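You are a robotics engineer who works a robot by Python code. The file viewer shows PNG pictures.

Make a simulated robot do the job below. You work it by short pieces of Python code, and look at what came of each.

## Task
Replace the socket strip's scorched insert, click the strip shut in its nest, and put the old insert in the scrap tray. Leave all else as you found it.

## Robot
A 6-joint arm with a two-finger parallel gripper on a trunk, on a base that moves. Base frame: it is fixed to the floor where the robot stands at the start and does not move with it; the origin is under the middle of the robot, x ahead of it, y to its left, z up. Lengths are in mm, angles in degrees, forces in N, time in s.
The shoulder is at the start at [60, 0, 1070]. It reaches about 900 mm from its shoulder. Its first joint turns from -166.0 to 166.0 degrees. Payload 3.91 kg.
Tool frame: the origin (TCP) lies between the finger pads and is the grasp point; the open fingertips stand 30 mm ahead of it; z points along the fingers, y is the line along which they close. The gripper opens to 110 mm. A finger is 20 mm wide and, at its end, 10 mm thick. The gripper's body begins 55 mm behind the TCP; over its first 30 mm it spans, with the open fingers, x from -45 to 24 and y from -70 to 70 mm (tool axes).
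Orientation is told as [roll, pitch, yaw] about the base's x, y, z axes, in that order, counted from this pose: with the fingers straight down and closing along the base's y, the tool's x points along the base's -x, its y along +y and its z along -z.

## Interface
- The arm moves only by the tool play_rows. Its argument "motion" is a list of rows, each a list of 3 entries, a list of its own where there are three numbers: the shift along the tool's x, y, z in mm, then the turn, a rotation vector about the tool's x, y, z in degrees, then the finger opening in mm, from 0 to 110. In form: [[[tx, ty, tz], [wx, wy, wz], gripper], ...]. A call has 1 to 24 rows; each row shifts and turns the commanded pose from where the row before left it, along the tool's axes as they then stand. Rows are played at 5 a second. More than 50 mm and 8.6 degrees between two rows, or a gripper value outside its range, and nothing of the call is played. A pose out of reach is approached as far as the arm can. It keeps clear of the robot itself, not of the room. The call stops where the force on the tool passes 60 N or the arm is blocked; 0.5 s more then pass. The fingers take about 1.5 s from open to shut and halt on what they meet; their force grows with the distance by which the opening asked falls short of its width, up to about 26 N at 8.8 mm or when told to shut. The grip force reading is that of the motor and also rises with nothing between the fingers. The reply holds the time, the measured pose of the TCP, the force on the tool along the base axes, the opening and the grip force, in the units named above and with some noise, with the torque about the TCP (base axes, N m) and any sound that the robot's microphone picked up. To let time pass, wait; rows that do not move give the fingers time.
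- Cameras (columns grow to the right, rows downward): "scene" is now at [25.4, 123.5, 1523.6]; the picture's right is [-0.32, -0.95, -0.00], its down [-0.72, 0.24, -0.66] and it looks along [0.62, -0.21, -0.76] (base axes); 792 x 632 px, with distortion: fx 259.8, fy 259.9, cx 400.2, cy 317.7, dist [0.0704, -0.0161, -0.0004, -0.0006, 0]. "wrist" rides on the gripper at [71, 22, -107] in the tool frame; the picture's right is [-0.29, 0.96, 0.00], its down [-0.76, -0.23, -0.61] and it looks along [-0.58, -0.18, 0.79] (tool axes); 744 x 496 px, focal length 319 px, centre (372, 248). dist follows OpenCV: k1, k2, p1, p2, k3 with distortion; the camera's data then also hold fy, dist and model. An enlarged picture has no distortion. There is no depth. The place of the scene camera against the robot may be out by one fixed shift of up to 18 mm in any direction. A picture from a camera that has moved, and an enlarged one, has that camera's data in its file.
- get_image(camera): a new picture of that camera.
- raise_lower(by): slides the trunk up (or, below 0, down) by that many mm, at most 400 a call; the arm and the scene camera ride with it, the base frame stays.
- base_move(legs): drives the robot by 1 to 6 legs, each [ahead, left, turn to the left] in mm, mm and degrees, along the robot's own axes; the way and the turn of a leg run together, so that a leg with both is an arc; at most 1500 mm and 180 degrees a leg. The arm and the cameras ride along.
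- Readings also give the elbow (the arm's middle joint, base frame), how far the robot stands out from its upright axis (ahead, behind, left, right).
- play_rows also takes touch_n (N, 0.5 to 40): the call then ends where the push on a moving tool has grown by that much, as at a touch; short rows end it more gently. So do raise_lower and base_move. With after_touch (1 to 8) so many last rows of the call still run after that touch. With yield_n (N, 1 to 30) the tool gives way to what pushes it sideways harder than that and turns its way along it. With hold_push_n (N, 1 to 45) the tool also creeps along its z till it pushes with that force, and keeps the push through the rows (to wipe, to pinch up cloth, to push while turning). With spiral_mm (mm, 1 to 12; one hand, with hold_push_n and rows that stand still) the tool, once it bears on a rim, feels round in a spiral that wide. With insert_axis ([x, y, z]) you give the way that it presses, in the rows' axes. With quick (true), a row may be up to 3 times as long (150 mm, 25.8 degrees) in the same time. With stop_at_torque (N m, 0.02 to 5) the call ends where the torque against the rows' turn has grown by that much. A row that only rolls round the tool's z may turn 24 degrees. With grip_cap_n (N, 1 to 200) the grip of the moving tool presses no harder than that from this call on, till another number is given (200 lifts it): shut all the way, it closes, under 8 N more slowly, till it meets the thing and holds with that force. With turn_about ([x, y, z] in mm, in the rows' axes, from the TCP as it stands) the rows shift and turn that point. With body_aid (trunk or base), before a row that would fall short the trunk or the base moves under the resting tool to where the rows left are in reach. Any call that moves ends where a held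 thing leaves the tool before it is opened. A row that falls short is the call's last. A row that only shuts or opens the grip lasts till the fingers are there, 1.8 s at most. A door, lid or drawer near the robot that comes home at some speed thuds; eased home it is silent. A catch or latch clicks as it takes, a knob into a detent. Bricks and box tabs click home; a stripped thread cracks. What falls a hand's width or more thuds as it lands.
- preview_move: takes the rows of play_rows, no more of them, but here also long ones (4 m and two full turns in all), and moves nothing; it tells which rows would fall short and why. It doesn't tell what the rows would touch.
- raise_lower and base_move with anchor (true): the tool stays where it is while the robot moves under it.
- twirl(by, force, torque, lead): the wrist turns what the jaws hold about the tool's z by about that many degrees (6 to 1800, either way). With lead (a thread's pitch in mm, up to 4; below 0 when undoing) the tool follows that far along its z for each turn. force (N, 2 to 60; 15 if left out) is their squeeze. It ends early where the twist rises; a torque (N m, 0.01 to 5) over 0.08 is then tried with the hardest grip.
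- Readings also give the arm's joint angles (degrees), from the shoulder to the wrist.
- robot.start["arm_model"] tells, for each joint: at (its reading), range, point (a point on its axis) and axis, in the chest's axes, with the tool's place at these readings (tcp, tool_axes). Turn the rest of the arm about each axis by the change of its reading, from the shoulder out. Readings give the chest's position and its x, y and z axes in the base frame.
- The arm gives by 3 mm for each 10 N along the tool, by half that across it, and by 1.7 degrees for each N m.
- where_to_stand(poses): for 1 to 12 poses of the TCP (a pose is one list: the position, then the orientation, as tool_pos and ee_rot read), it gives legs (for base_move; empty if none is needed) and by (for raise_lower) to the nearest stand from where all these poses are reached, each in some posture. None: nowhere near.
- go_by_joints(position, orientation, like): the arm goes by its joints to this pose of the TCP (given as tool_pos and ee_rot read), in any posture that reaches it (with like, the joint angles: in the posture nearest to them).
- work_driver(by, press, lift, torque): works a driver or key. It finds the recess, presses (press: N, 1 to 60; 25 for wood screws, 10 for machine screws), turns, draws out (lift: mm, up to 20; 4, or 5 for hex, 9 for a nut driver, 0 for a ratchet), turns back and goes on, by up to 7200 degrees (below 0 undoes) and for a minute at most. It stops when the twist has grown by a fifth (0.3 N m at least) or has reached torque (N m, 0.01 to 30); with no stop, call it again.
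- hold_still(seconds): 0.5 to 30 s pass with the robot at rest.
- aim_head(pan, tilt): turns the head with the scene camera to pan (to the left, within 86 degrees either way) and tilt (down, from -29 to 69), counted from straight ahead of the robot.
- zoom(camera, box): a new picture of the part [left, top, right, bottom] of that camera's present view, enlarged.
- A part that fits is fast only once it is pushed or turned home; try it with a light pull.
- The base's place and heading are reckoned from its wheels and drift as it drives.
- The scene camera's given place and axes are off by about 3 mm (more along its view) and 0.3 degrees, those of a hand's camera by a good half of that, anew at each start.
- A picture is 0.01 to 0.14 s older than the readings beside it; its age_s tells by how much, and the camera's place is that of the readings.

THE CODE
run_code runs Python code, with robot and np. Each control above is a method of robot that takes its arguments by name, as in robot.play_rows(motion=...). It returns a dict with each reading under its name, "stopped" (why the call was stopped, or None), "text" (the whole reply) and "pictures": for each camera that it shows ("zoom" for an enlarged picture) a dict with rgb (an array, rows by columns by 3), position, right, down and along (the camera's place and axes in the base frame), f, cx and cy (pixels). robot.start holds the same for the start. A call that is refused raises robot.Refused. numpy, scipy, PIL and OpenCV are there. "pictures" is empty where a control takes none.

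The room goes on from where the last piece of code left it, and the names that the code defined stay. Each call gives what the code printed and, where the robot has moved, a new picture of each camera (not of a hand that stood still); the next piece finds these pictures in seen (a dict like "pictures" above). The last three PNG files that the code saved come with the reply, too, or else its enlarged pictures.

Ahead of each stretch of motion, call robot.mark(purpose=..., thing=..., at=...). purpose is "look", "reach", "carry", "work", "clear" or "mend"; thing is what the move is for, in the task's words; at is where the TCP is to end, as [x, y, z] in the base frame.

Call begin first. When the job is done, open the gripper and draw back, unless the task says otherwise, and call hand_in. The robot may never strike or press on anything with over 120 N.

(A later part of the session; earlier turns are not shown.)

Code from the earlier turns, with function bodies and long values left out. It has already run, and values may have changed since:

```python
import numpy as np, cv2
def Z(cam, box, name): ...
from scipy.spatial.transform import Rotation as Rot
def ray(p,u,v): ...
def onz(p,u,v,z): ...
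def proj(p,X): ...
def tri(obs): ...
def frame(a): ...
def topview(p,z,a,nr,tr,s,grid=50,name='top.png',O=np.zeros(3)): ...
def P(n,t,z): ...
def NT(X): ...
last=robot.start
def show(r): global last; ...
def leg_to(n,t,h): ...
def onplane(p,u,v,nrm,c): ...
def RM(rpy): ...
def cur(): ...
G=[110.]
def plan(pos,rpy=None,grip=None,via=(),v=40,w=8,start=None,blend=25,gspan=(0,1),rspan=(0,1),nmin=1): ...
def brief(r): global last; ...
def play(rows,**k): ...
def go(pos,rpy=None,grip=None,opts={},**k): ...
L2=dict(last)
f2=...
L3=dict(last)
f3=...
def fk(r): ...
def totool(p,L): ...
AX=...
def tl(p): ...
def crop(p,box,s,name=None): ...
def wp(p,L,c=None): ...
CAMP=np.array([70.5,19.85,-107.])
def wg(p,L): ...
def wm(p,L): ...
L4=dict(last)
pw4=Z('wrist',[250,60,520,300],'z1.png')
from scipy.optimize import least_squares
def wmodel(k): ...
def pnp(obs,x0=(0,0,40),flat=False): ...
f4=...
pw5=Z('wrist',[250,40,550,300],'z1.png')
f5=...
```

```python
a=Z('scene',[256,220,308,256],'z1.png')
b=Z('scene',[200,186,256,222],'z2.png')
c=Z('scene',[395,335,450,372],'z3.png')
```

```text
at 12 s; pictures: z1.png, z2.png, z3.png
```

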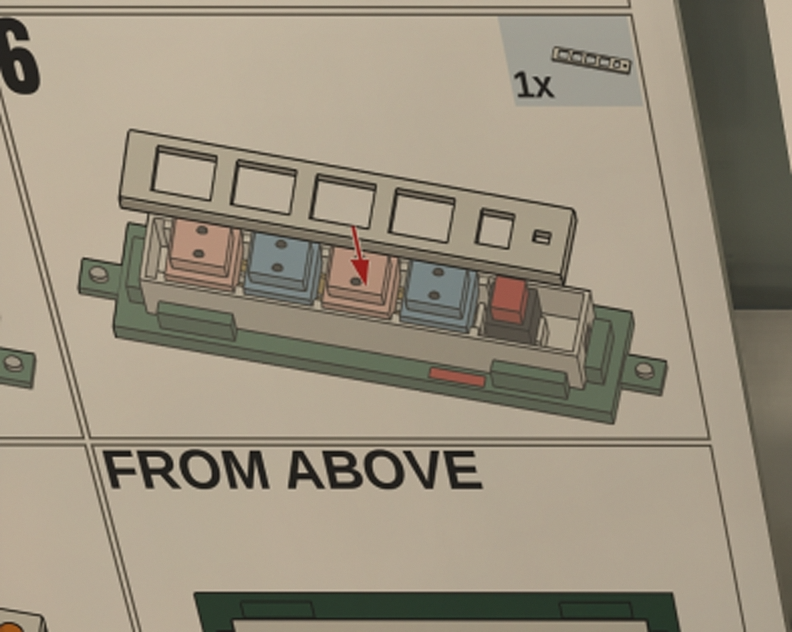

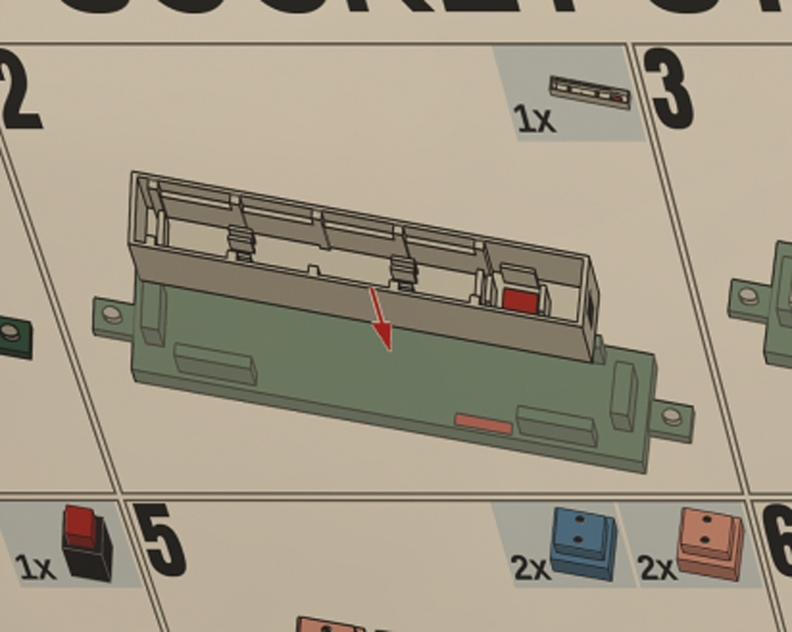

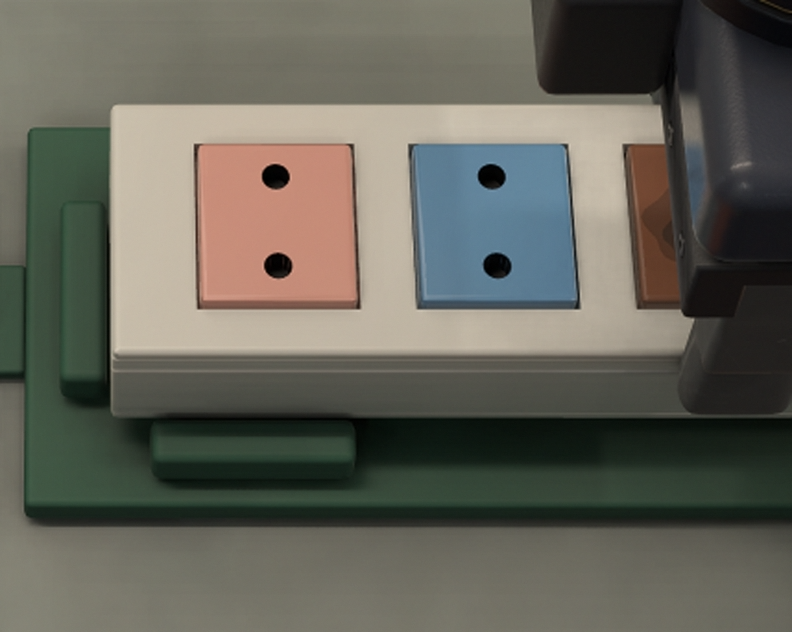

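```python
robot.mark(purpose='mend',thing="socket strip's lid",at=P(698.9,-301.6,866.5).tolist())
r=play([[[0,0,2],[0,0,0],42]]*4,touch_n=8)
r=play([[[0,0,0],[0,0,0],60]])
r=play([[[0,0,-2.5],[0,0,0],60]])
r=play([[[0,0,0],[0,0,0],42]])
L7=dict(last); W7=robot.get_image(camera='wrist')['pictures']['wrist']
pw7=Z('wrist',[250,40,550,300],'z0.png')
robot.mark(purpose='work',thing="socket strip's lid",at=P(698.9,-301.6,873).tolist())
r=play([[[0,0,-2],[0,0,0],42]]*3,touch_n=15)
pw8=Z('wrist',[250,40,550,300],'z1.png')
ps8=Z('scene',[385,320,503,385],'z2.png')
```

```text
NT [ 698.06 -301.51  864.  ] | time_s: 13.0 | ee_rot: [0.0, 0.0, 99.9] | ft_force: [1.2, 0.0, -0.9] | torque: [0.01, -0.08, -0.06] | grip_width: 53.0 | finger_force: 26.5 | joint angles: [-6.5, 33.3, 0.0, 123.3, -0.2, 23.3, -83.5] | joints allow a turn about the tool's z of: [250.0, -90.0]
NT [ 698.5  -301.89  863.6 ] | time_s: 13.7 | ee_rot: [0.0, 0.0, 99.8] | ft_force: [-0.9, 0.9, -0.6] | mean force: [0.06, -0.34, -0.02] | torque: [0.0, -0.06, -0.01] | grip_width: 60.3 | finger_force: 0.0 | joint angles: [-6.4, 33.4, 0.0, 123.2, -0.3, 23.4, -83.5] | joints allow a turn about the tool's z of: [250.0, -90.0]
NT [ 697.22 -301.66  867.4 ] | time_s: 14.2 | ee_rot: [0.1, 0.1, 99.8] | ft_force: [-0.5, 0.0, -0.9] | torque: [0.02, 0.0, 0.0] | grip_width: 60.3 | finger_force: 0.0 | joint angles: [-6.6, 32.9, 0.0, 123.3, -0.3, 23.9, -83.4] | joints allow a turn about the tool's z of: [250.0, -90.0]
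NT [ 696.57 -303.07  867.6 ] | time_s: 15.6 | ee_rot: [0.1, 0.1, 99.8] | ft_force: [0.1, 1.1, 0.3] | mean force: [-0.05, 0.08, 0.0] | torque: [0.02, -0.01, 0.01] | grip_width: 53.3 | finger_force: 25.9 | joint angles: [-6.5, 32.7, 0.0, 123.3, -0.4, 24.1, -83.4] | joints allow a turn about the tool's z of: [250.0, -90.0]
NT [ 697.24 -303.29  873.3 ] | time_s: 17.3 | ee_rot: [-0.1, 0.1, 99.8] | ft_force: [2.0, 0.8, -2.7] | torque: [0.01, -0.11, 0.06] | grip_width: 53.3 | finger_force: 25.9 | joint angles: [-6.4, 31.4, 0.0, 123.4, -0.3, 25.1, -83.5] | joints allow a turn about the tool's z of: [250.0, -90.0]
at 17 s; pictures: scene, wrist, z0.png, z1.png, z2.png
```

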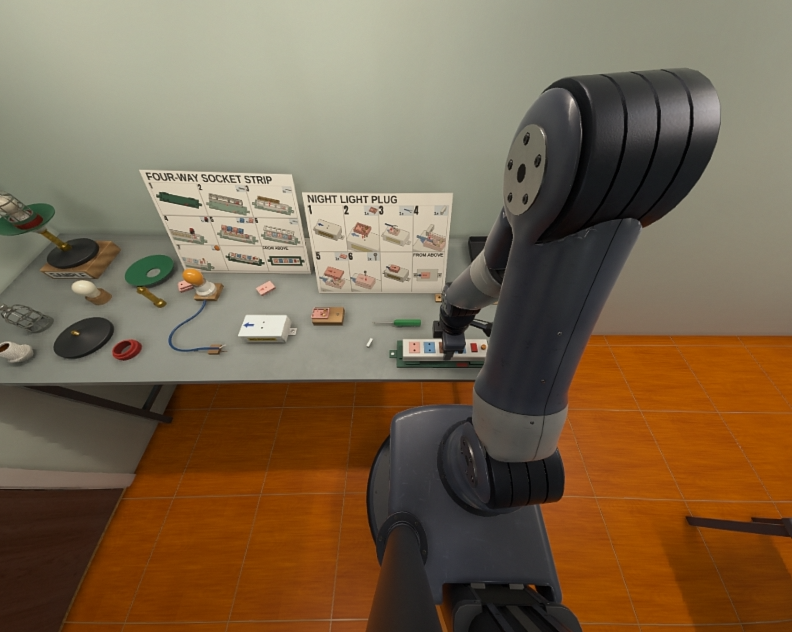

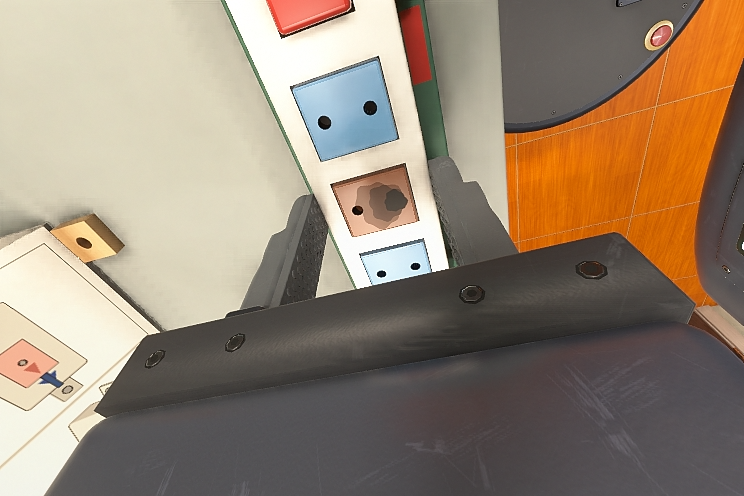

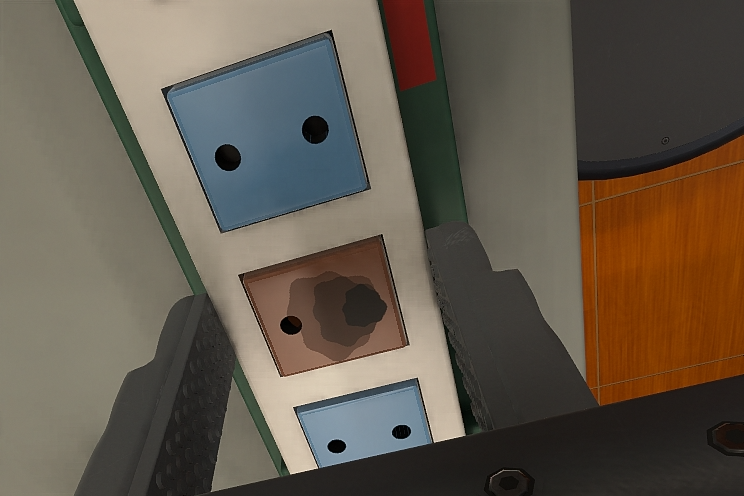

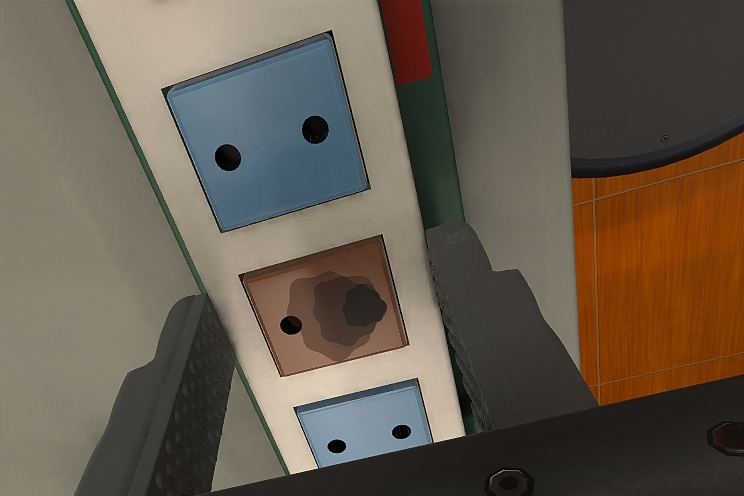

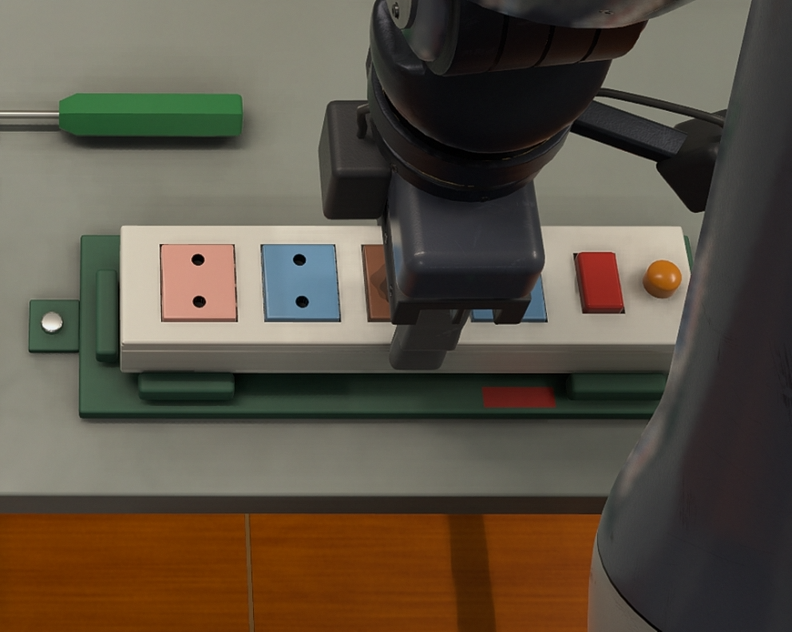

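```python
f7={'w4BR':(pw7,161.5,89),'w4FR':(pw7,331,30),'w4FL':(pw7,370.5,188),'w4BL':(pw7,221,233),'w3BR':(pw7,238.5,274),'w3FR':(pw7,383,234.5),'w3FL':(pw7,409.5,344),'w3BL':(pw7,280.5,377),'w2BR':(pw7,293.5,407),'w2FR':(pw7,417,378)}
print(pnp([(wmodel(k),*v) for k,v in f7.items()],flat=True))
a=Z('scene',[160,216,216,252],'z1.png')
b=Z('scene',[212,218,264,254],'z2.png')
c=Z('scene',[168,242,268,282],'z3.png')
```

```text
(array([-2.01,  0.11, 26.36,  0.  ,  0.  ,  0.15]), np.float64(0.52))
at 17 s; pictures: z1.png, z2.png, z3.png
```

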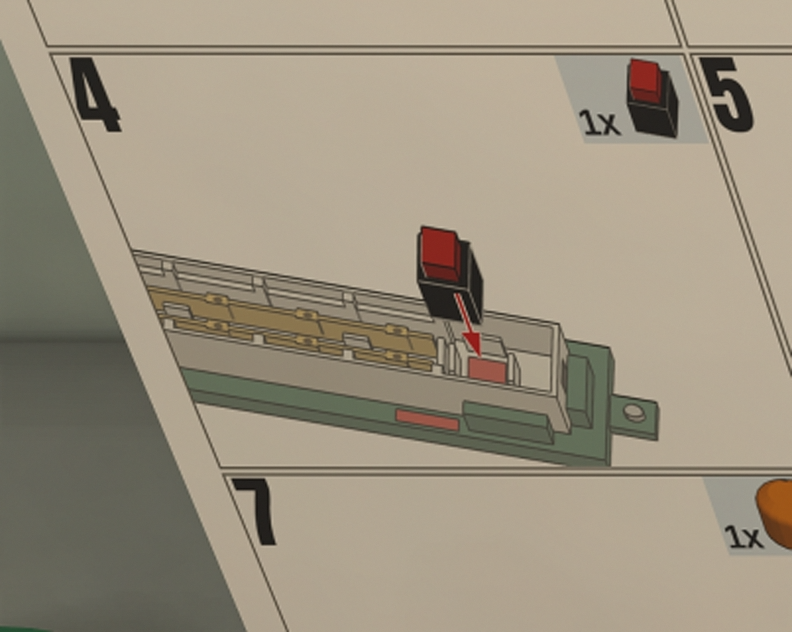

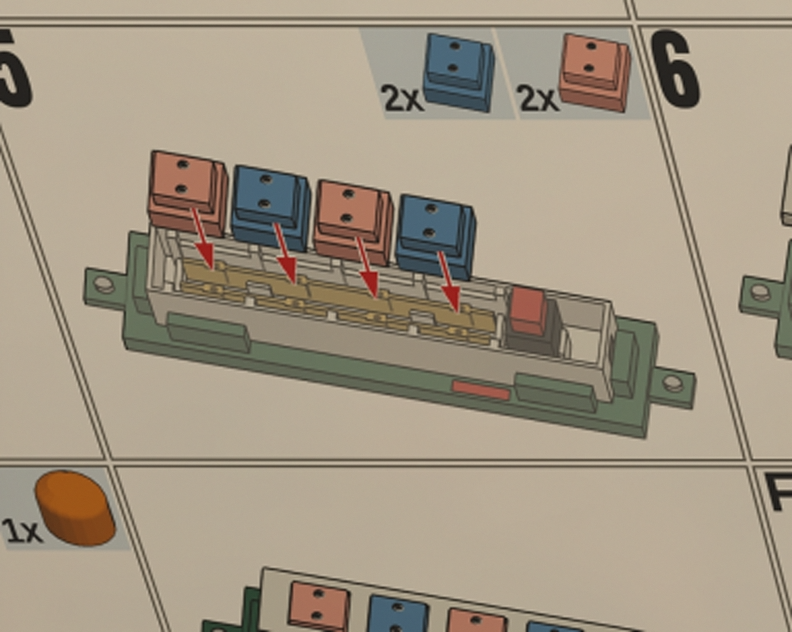

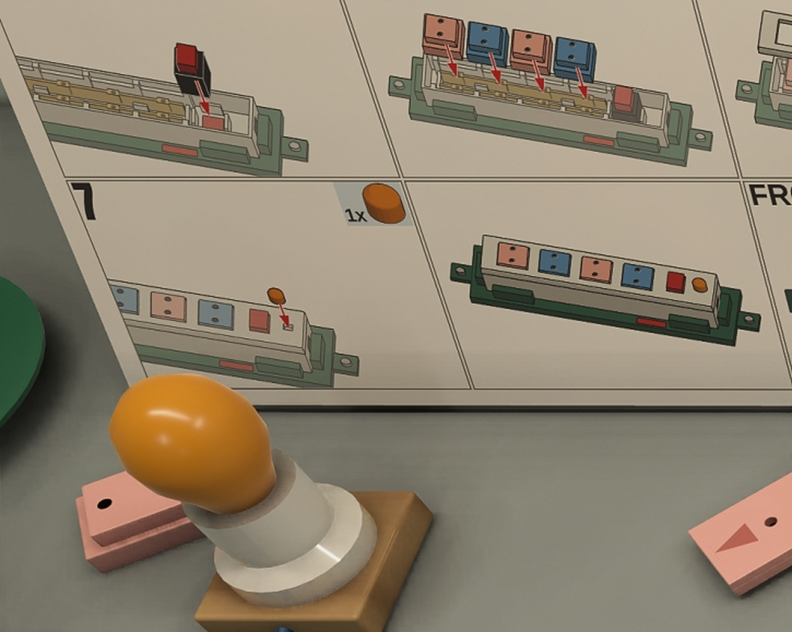

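```python
robot.mark(purpose='mend',thing="socket strip",at=P(697.8,-302.5,866.5).tolist())
r=play([[[-0.2,-0.1,2],[0,0,0],42]]*3,touch_n=8)
r=play([[[0,0,0],[0,0,0],62]])
robot.mark(purpose='reach',thing="socket strip's lid",at=P(698.3,-193.5,868.3).tolist())
rows=plan(P(698.3,-192.5,882),[-11.5,0,9.5],31,via=[P(698,-302,900),P(698.3,-195,903)],v=25,rspan=(0.1,0.92),gspan=(0.3,0.8))
print(len(rows),robot.preview_move(motion=rows)['text'])
r=play(rows)
L9=dict(last)
pw9=Z('wrist',[230,100,500,280],'z1.png')
ps9=Z('scene',[380,320,460,380],'z2.png')
```

```text
NT [ 697.68 -301.95  866.9 ] | time_s: 18.2 | ee_rot: [0.1, 0.1, 99.8] | ft_force: [2.2, 0.1, -1.3] | torque: [0.0, -0.13, 0.01] | grip_width: 53.3 | finger_force: 26.5 | joint angles: [-6.7, 32.8, 0.0, 123.3, -0.5, 23.9, -83.1] | joints allow a turn about the tool's z of: [250.0, -90.0]
NT [ 696.81 -301.09  866.8 ] | time_s: 19.0 | ee_rot: [0.0, 0.3, 99.6] | ft_force: [-0.2, -0.1, 0.3] | mean force: [0.58, 0.14, -0.66] | torque: [-0.02, -0.04, 0.02] | grip_width: 62.1 | finger_force: 0.1 | joint angles: [-6.6, 32.8, 0.0, 123.5, -0.6, 23.7, -83.1] | joints allow a turn about the tool's z of: [250.0, -90.0]
16 every row is in reach
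NT [ 700.53 -192.51  881.6 ] | time_s: 22.4 | ee_rot: [-11.4, 0.4, 9.9] | ft_force: [-0.4, -0.4, -0.4] | torque: [-0.01, 0.04, 0.02] | grip_width: 32.3 | finger_force: 0.1 | joint angles: [-32.7, 34.8, 0.0, 113.5, -14.9, 39.1, 44.6] | joints allow a turn about the tool's z of: [120.0, -210.0]
at 22 s; pictures: scene, wrist, z1.png, z2.png
```

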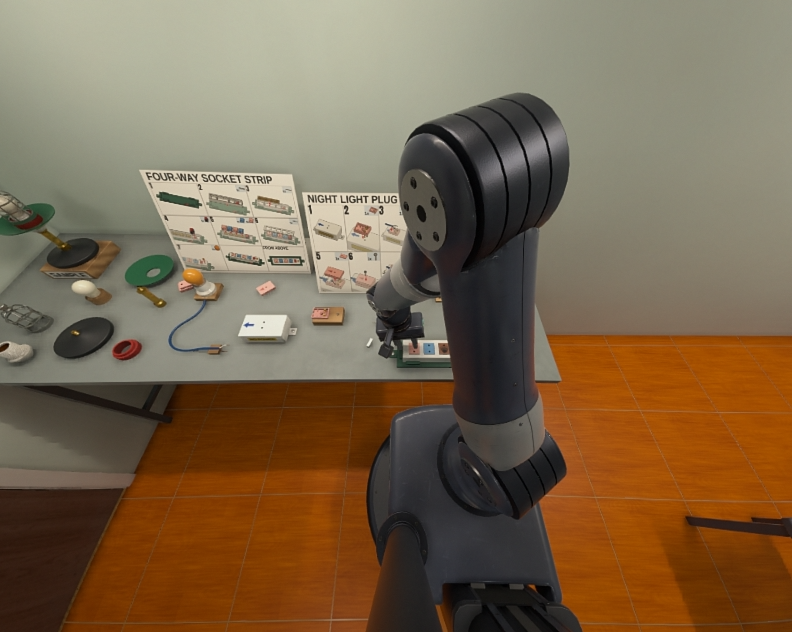

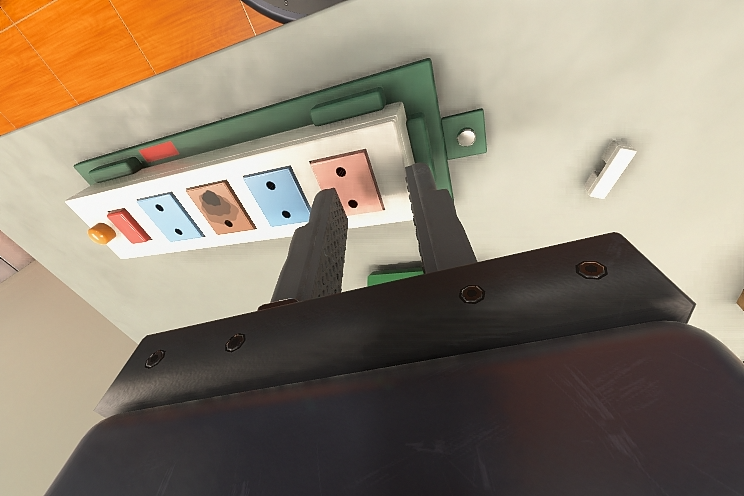

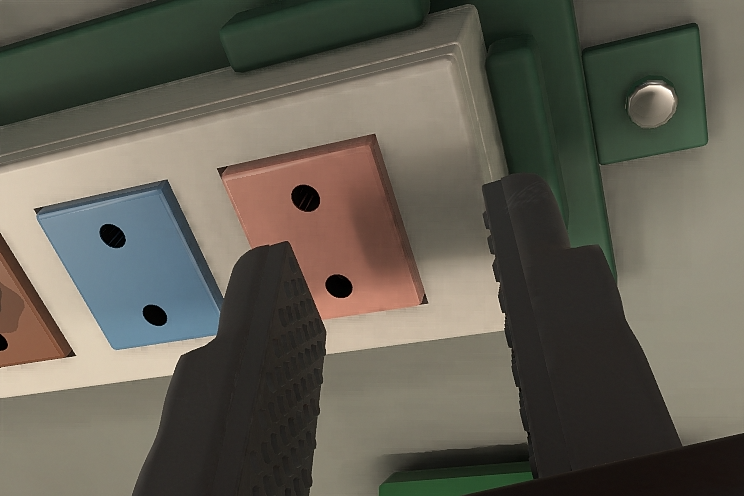

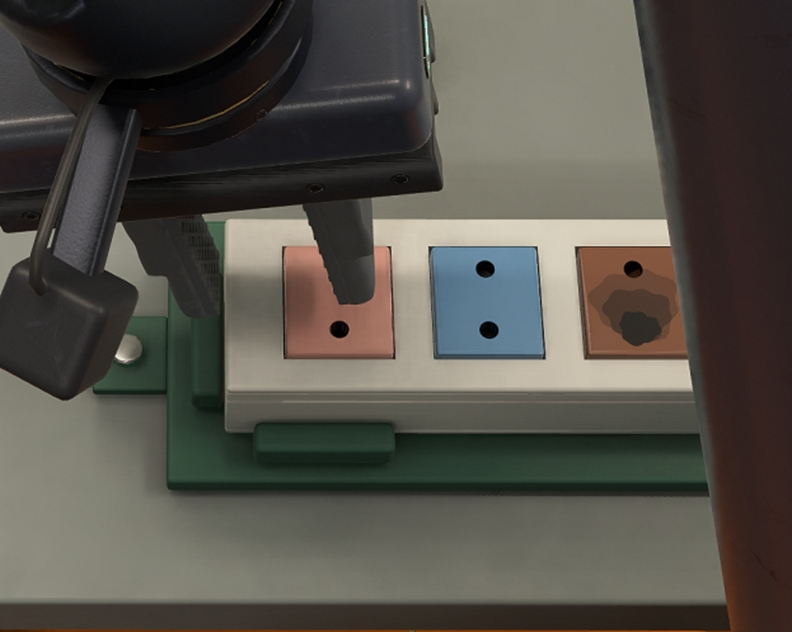

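```python
W9=seen['wrist']
pw9b=Z('wrist',[55,130,255,265],'z1.png')
pw9c=Z('wrist',[320,85,444,168],'z2.png')
def pnp6(obs,x0):
    def res(x):
        Rr=Rot.from_rotvec(x[3:],degrees=True).as_matrix()
        return np.concatenate([proj(tl(p),Rr@np.array(M,float)+x[:3])[0]-[u,v] for M,p,u,v in obs])
    s=least_squares(res,x0); return s.x[:3],Rot.from_rotvec(s.x[3:],degrees=True).as_matrix(),np.sqrt(np.mean(s.fun**2)).round(2)
SO=P(698.3,-300.7,840.6); SR=RM([0,0,99.5])
def guess(L):
    Rc=RM(L['ee_rot']); return np.r_[Rc.T@(SO-L['tool_pos']),Rot.from_matrix(Rc.T@SR).as_rotvec(degrees=True)]
f9={'w1FR':(pw9,217,168),'w1FL':(pw9,375,134),'w1BL':(pw9,428,303),'w2FR':(pw9,34,209),'w2FL':(pw9,167,180),'w3BL':(pw9,75,355)}
t9,R9,e=pnp6([(wmodel(k),*v) for k,v in f9.items()],guess(L9)); print(t9,e,guess(L9),Rot.from_matrix(R9).as_rotvec(degrees=True))
g=L9['grip_width']
for y in (-g/2,g/2): print(R9.T@(np.array([0,y,30])-t9), SR.T@(L9['tool_pos']+RM(L9['ee_rot'])@np.array([0,y,30])-SO))
def instrip(p,t,R):
    q=tl(p); q['position']=R.T@(CAMP-t)
    for k in AX: q[k]=R.T@AX[k]
    return q
q=instrip(pw9,t9,R9)
print(onz(q,449,56,0),onz(q,0,170,0),onz(q,0,398,0),onz(q,500,330,0))
for uv in [(449,56),(455,52),(459,41),(473,5)]: print(onplane(q,*uv,np.array([0,1,0]),26.7))
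for z in (0,-1,-2,-3): print(z,onz(q,306,198,z),onz(q,339,286,z),onz(q,112.5,236,z),onz(q,155,315,z))
```

```text
[  1.68 -96.72  62.42] 0.4 [  1.95 -97.95  61.59  -8.66  -9.22 -89.24] [ -8.7   -8.66 -89.27]
[-85.31  -1.05 -16.35] [-86.44  -1.45 -14.78]
[-117.01   -0.81  -10.15] [-118.1    -1.18   -8.4 ]
[-115.49   27.58    0.  ] [-24.08  26.56   0.  ] [ 11.93 -26.41   0.  ] [-112.28  -26.28    0.  ]
[-114.84   26.7     3.01]
[-115.68   26.7     4.37]
[-115.64   26.7     9.93]
[-115.68   26.7    30.4 ]
0 [-83.07   8.65   0.  ] [-83.03 -10.76   0.  ] [-40.32   8.73   0.  ] [-40.37 -10.6    0.  ]
-1 [-83.51   9.07  -1.  ] [-83.47 -10.2   -1.  ] [-41.05   9.16  -1.  ] [-41.11 -10.04  -1.  ]
-2 [-83.95   9.5   -2.  ] [-83.91  -9.64  -2.  ] [-41.79   9.58  -2.  ] [-41.84  -9.49  -2.  ]
-3 [-84.39   9.92  -3.  ] [-84.35  -9.08  -3.  ] [-42.53  10.01  -3.  ] [-42.58  -8.93  -3.  ]
at 22 s; pictures: z1.png, z2.png
```

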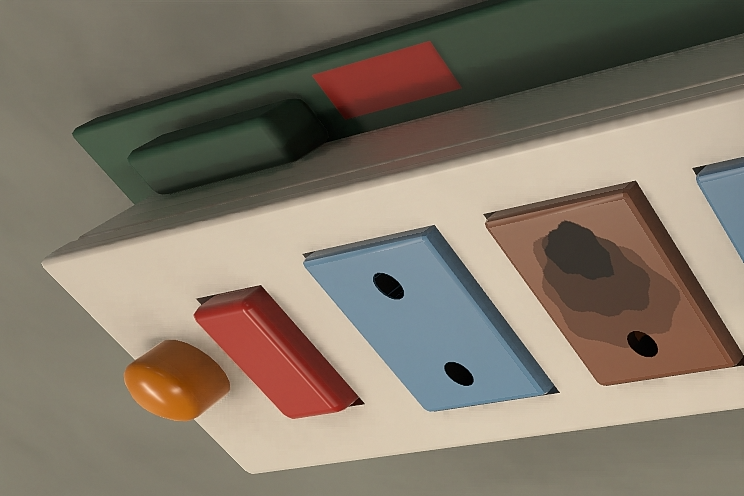

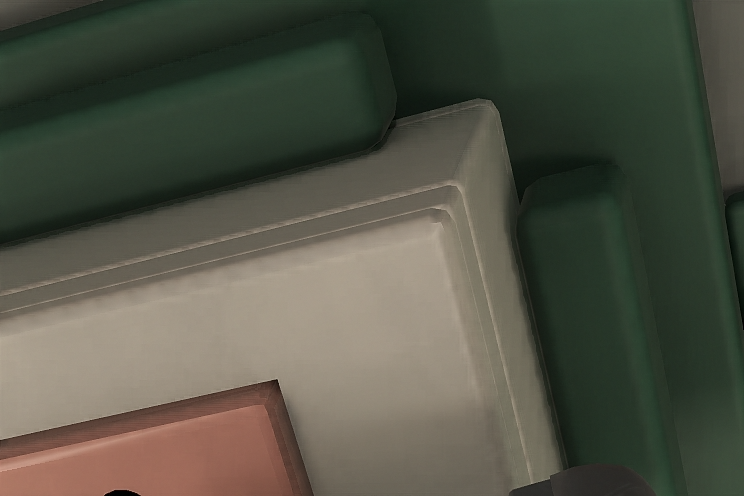

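```python
def rel(dn,dt,dz,n=1,grip=None,rot=(0,0,0)):
    p0,Rc=cur(); d=Rc.T@P(dn,dt,dz)/n
    return [[d.tolist(),(np.array(rot)/n).tolist(),G[0] if grip is None else grip] for _ in range(n)]
def still(n=2,grip=None): return [[[0,0,0],[0,0,0],G[0] if grip is None else grip] for _ in range(n)]
def FT():
    f=np.array(last.get('mean force',last['ft_force'])); print('   F(nt)',NT(f),'M(nt)',NT(last['torque']))
robot.mark(purpose='reach',thing="socket strip's lid",at=P(699.5,-192,867).tolist())
r=play(rel(-1,0.5,-10,3)+rel(0,0,-8,6),touch_n=6); FT()
L10=dict(last)
pw10=Z('wrist',[230,100,500,280],'z1.png')
ps10=Z('scene',[380,320,460,380],'z2.png')
```

```text
NT [ 698.07 -192.08  868.8 ] | time_s: 24.8 | ee_rot: [-11.5, 0.4, 10.0] | ft_force: [-0.6, -0.4, 2.9] | torque: [-0.04, -0.03, 0.0] | grip_width: 32.4 | finger_force: 0.6 | joint angles: [-32.8, 37.1, 0.0, 113.7, -15.8, 36.7, 45.8] | joints allow a turn about the tool's z of: [120.0, -220.0] | stopped in row 9: the force on the tool changed by as much as was asked; the commanded pose now lies on the row's line, as far along as the tool got
STOPPED stopped in row 9: the force on the tool changed by as much as was asked; the commanded pose now lies on the row's line, as far along as the tool got
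   F(nt) [-0.66 -0.29  2.9 ] M(nt) [-0.04 -0.02  0.  ]
at 25 s; pictures: scene, wrist, z1.png, z2.png
```

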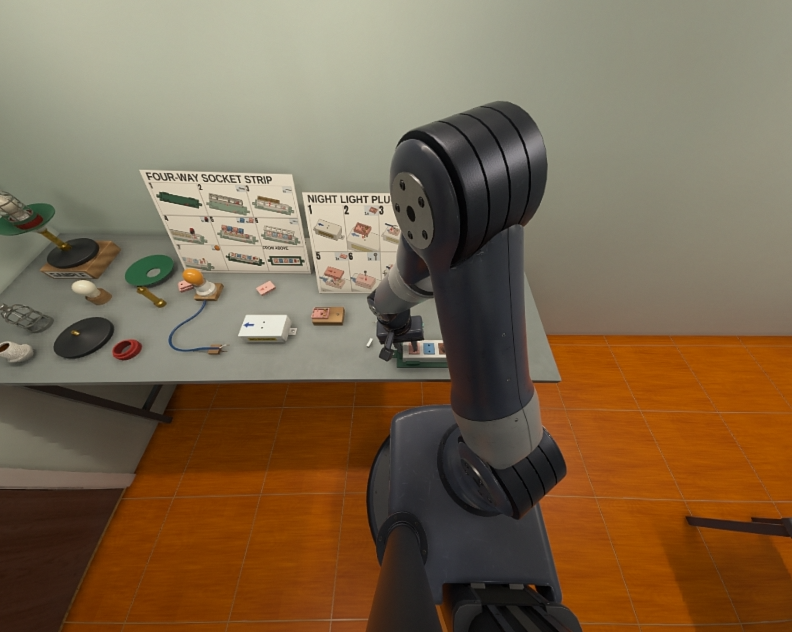

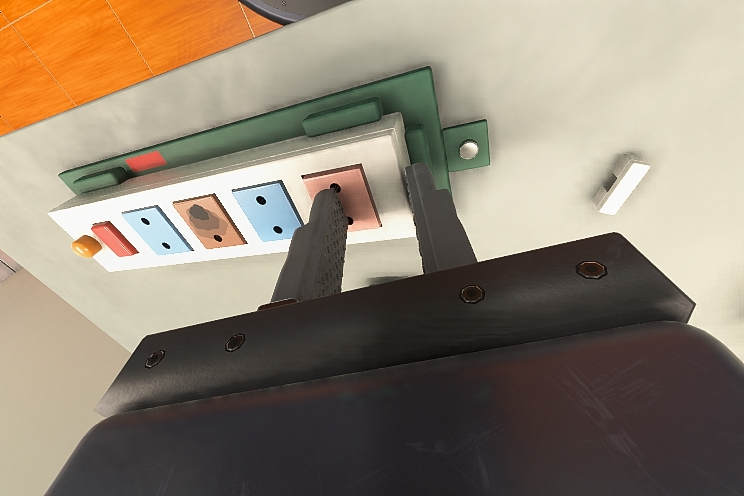

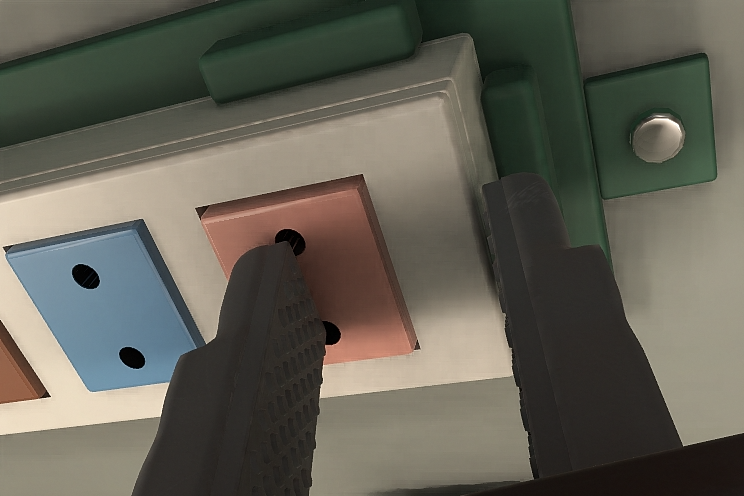

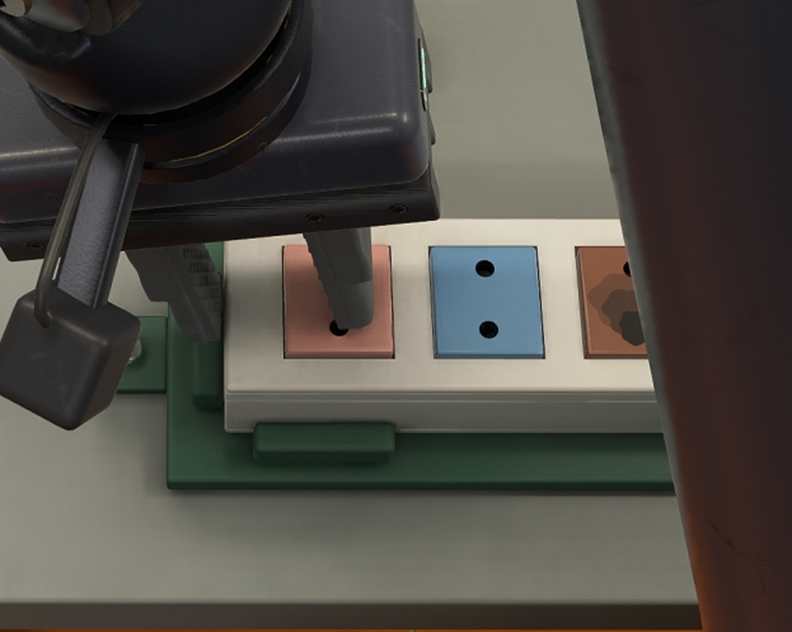

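```python
f10={'w1FR':(pw10,195,208),'w1FL':(pw10,363,174),'w1BL':(pw10,420,349),'w2FR':(pw10,2,247),'w2FL':(pw10,142,219),'w3BL':(pw10,49,397)}
t10,R10,e=pnp6([(wmodel(k),*v) for k,v in f10.items()],guess(L10))
for y in (-g/2,g/2): print(R10.T@(np.array([0,y,30])-t10),e)
robot.mark(purpose='work',thing="socket strip's lid",at=P(698,-198,871).tolist())
r=play(rel(0,-3,-2,2)+rel(0,-2.5,-1,2,grip=27)+still(2,27)); FT()
pw11=Z('wrist',[230,100,500,280],'z1.png')
```

```text
[-84.75  -0.18  -2.15] 0.27
[-116.45    0.15    4.04] 0.27
NT [ 697.71 -194.76  868.6 ] | time_s: 26.0 | ee_rot: [-10.5, -0.1, 9.7] | ft_force: [-2.7, 10.3, 10.3] | mean force: [-3.03, 10.28, 9.25] | torque: [0.24, 0.1, -0.04] | grip_width: 29.2 | finger_force: 5.2 | joint angles: [-32.1, 36.7, 0.0, 114.4, -15.4, 35.5, 45.1] | joints allow a turn about the tool's z of: [120.0, -220.0] | heard: pop
   F(nt) [-1.22 10.65  9.25] M(nt) [ 0.25  0.06 -0.04]
at 26 s; pictures: scene, wrist, z1.png
```

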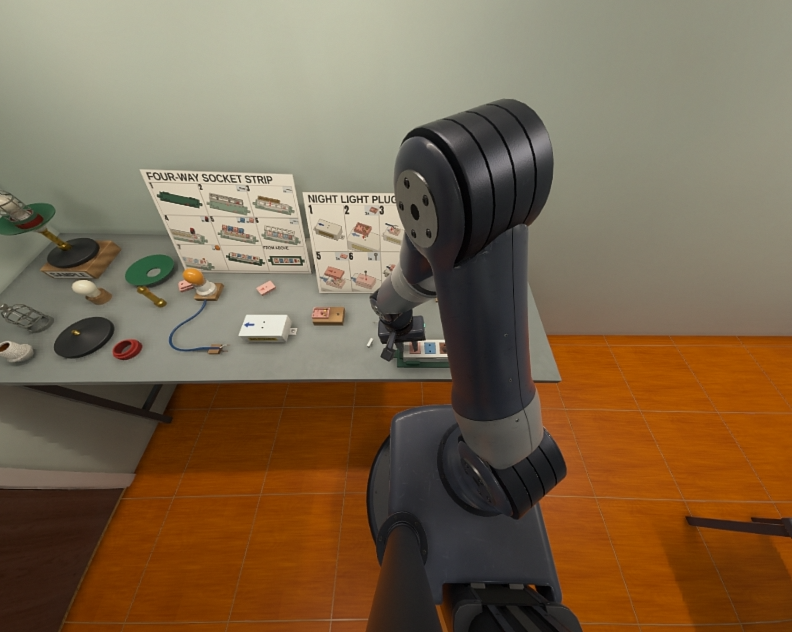

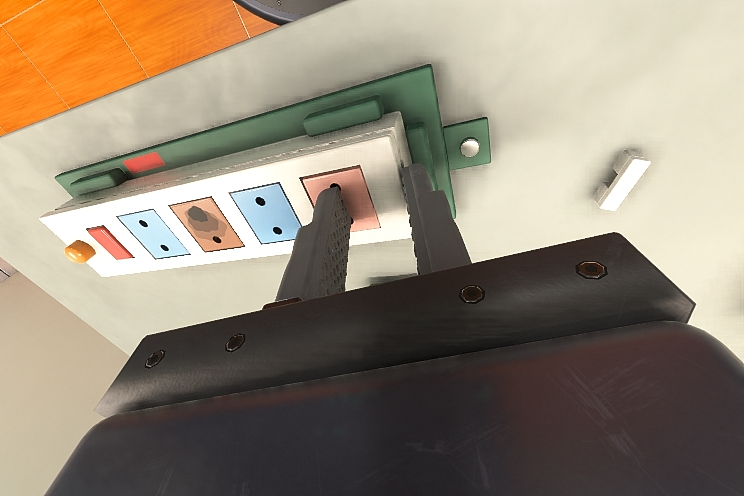

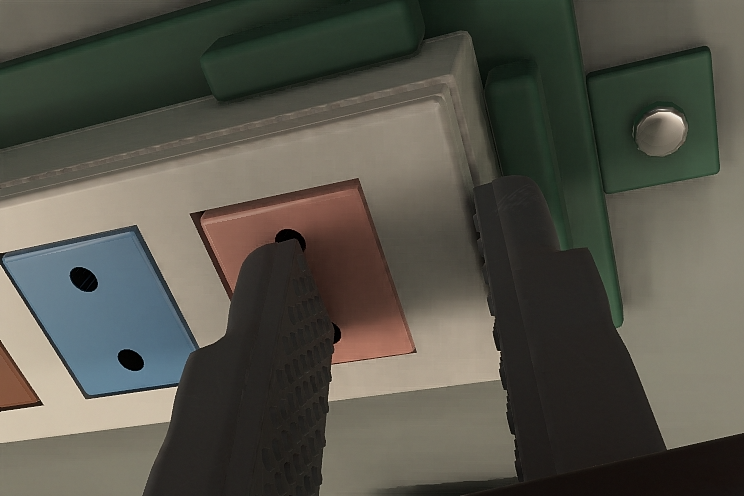

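```python
robot.mark(purpose='clear',thing="socket strip's lid",at=P(698,-190,880).tolist())
r=play(rel(0,5,2.5,2,grip=33)+rel(0,1,10,1,grip=33))
robot.mark(purpose='reach',thing="socket strip's lid",at=P(698.3,-303,866.5).tolist())
r=go(P(698.3,-303,880),[0,0,99.6],66,via=[P(698.3,-192,903),P(698.3,-303,903)],v=28,rspan=(0.05,0.85),gspan=(0.1,0.7))
L12=dict(last)
pw12=Z('wrist',[250,40,550,300],'z1.png')
ps12=Z('scene',[385,320,503,385],'z2.png')
```

```text
NT [ 697.6  -191.29  877.  ] | time_s: 27.0 | ee_rot: [-11.0, 0.0, 9.5] | ft_force: [0.4, 0.3, 0.7] | torque: [0.01, -0.02, -0.01] | grip_width: 33.0 | finger_force: 0.1 | joint angles: [-33.0, 35.3, 0.0, 114.1, -15.3, 37.7, 45.6] | joints allow a turn about the tool's z of: [120.0, -210.0]
NT [ 699.79 -304.35  880.8 ] | time_s: 30.6 | ee_rot: [0.4, 0.2, 99.9] | ft_force: [-0.3, -0.3, 0.5] | torque: [-0.01, 0.0, -0.03] | grip_width: 66.2 | finger_force: 0.0 | joint angles: [-6.2, 30.3, 0.0, 122.7, -0.4, 27.4, -83.8] | joints allow a turn about the tool's z of: [250.0, -90.0]
at 31 s; pictures: scene, wrist, z1.png, z2.png
```

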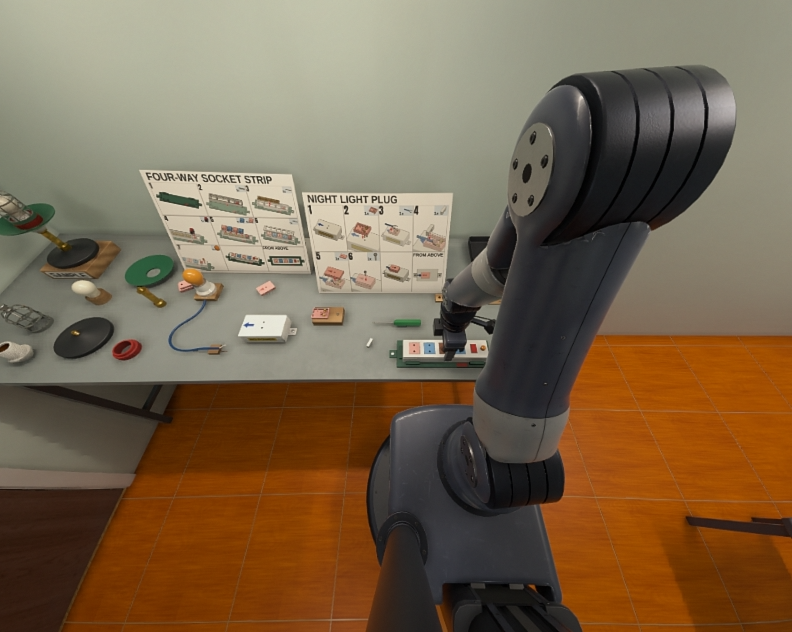

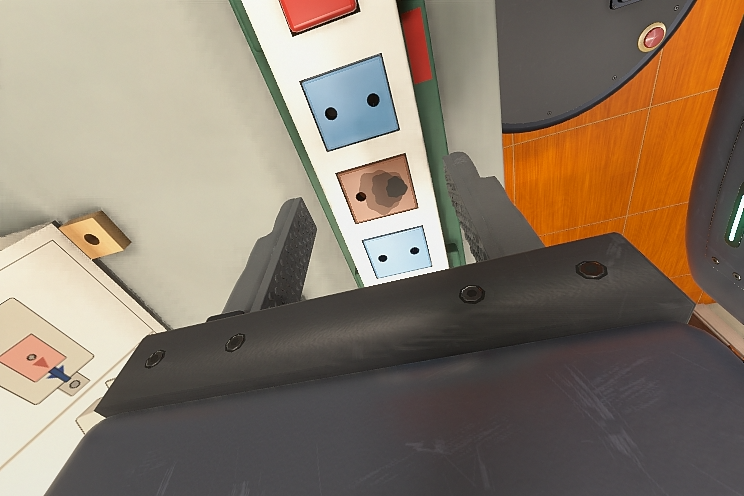

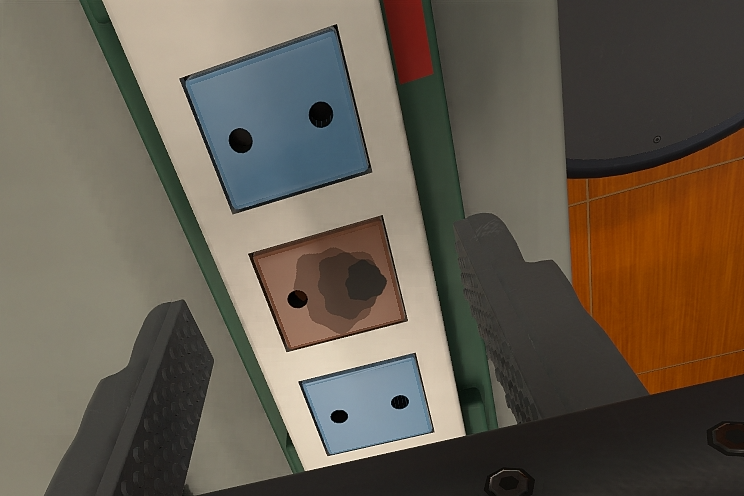

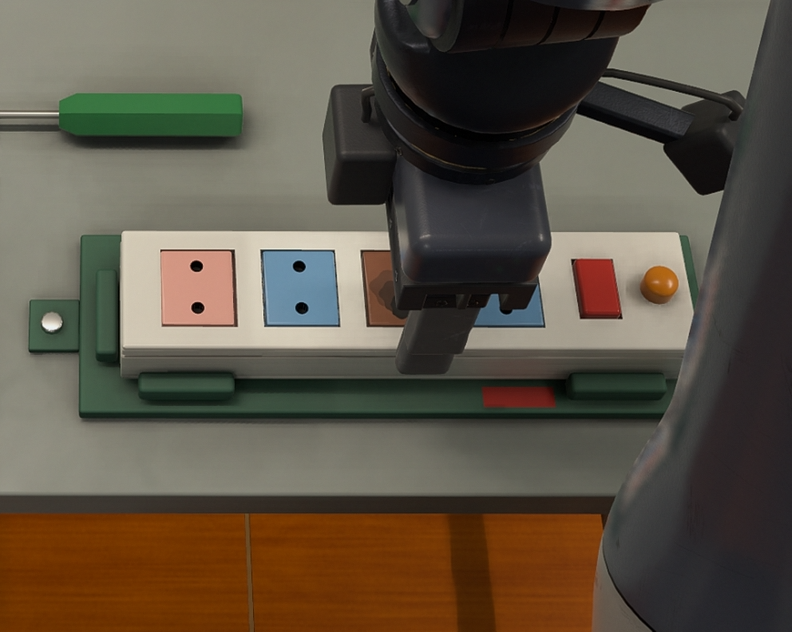

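```python
f12={'w4BR':(pw12,179,79),'w4FR':(pw12,337,24),'w4FL':(pw12,372,172),'w4BL':(pw12,233,214),'w3BR':(pw12,248,254),'w3FR':(pw12,383,215),'w3FL':(pw12,408,320),'w3BL':(pw12,287,352),'w2BR':(pw12,298,381),'w2FR':(pw12,416,353),'w2FL':(pw12,434,431),'w2BL':(pw12,328,456)}
t,R,e=pnp6([(wmodel(k),*v) for k,v in f12.items()],guess(L12)); rv=Rot.from_matrix(R).as_rotvec(degrees=True)
print(t,rv,e,guess(L12),NT(L12['tool_pos']+RM(L12['ee_rot'])@t))
d=t-np.array([-2.5,0,24.5]); print(d)
assert abs(d[0])<4 and abs(d[1])<4 and 10<d[2]<18
robot.mark(purpose='reach',thing="socket strip's lid",at=(L12['tool_pos']+RM(L12['ee_rot'])@d).tolist())
rr=np.array([0.1,0.35,0.3])
r=play([[(d*w).tolist(),(guess(L12)[3:]*w).tolist(),62] for w in (0.4,0.4,0.2)])
r=play([[[0,0,0],[0,0,0],42]])
L13=dict(last); W13=robot.get_image(camera='wrist')['pictures']['wrist']
pw13=Z('wrist',[250,40,550,300],'z0.png')
robot.mark(purpose='carry',thing="socket strip's lid",at=P(805,-392,835).tolist())
r=play(rel(0,0,6,3)+rel(0,0,12,3),touch_n=8)
L14=dict(last)
pw14=Z('wrist',[250,40,550,300],'z1.png')
ps14=Z('scene',[385,320,503,385],'z2.png')
```

```text
[-2.75  1.12 39.15] [ 0.6  -0.01  0.27] 0.38 [-3.79  1.21 40.2   0.4  -0.2   0.4 ] [ 698.4  -301.73  841.65]
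[-0.25  1.12 14.65]
NT [ 698.19 -303.05  866.  ] | time_s: 31.6 | ee_rot: [0.1, 0.4, 99.2] | ft_force: [-0.2, -0.2, 0.6] | torque: [0.01, 0.02, -0.01] | grip_width: 62.4 | finger_force: 0.1 | joint angles: [-6.4, 32.9, 0.0, 123.3, -0.7, 23.8, -82.7] | joints allow a turn about the tool's z of: [250.0, -90.0]
NT [ 698.22 -303.46  866.3 ] | time_s: 32.4 | ee_rot: [-0.1, 0.0, 99.2] | ft_force: [-0.2, 0.4, 0.4] | mean force: [0.07, -0.04, 0.26] | torque: [0.01, -0.04, -0.01] | grip_width: 53.2 | finger_force: 25.6 | joint angles: [-6.1, 32.9, 0.0, 123.3, 0.0, 23.8, -83.7] | joints allow a turn about the tool's z of: [250.0, -90.0]
NT [ 698.17 -302.03  883.3 ] | time_s: 34.0 | ee_rot: [-0.1, 0.1, 99.2] | ft_force: [0.4, 1.8, -0.6] | torque: [-0.02, 0.0, 0.02] | grip_width: 53.1 | finger_force: 26.3 | joint angles: [-6.2, 29.3, 0.0, 123.2, -0.1, 27.4, -83.6] | joints allow a turn about the tool's z of: [250.0, -90.0]
at 34 s; pictures: scene, wrist, z0.png, z1.png, z2.png
```

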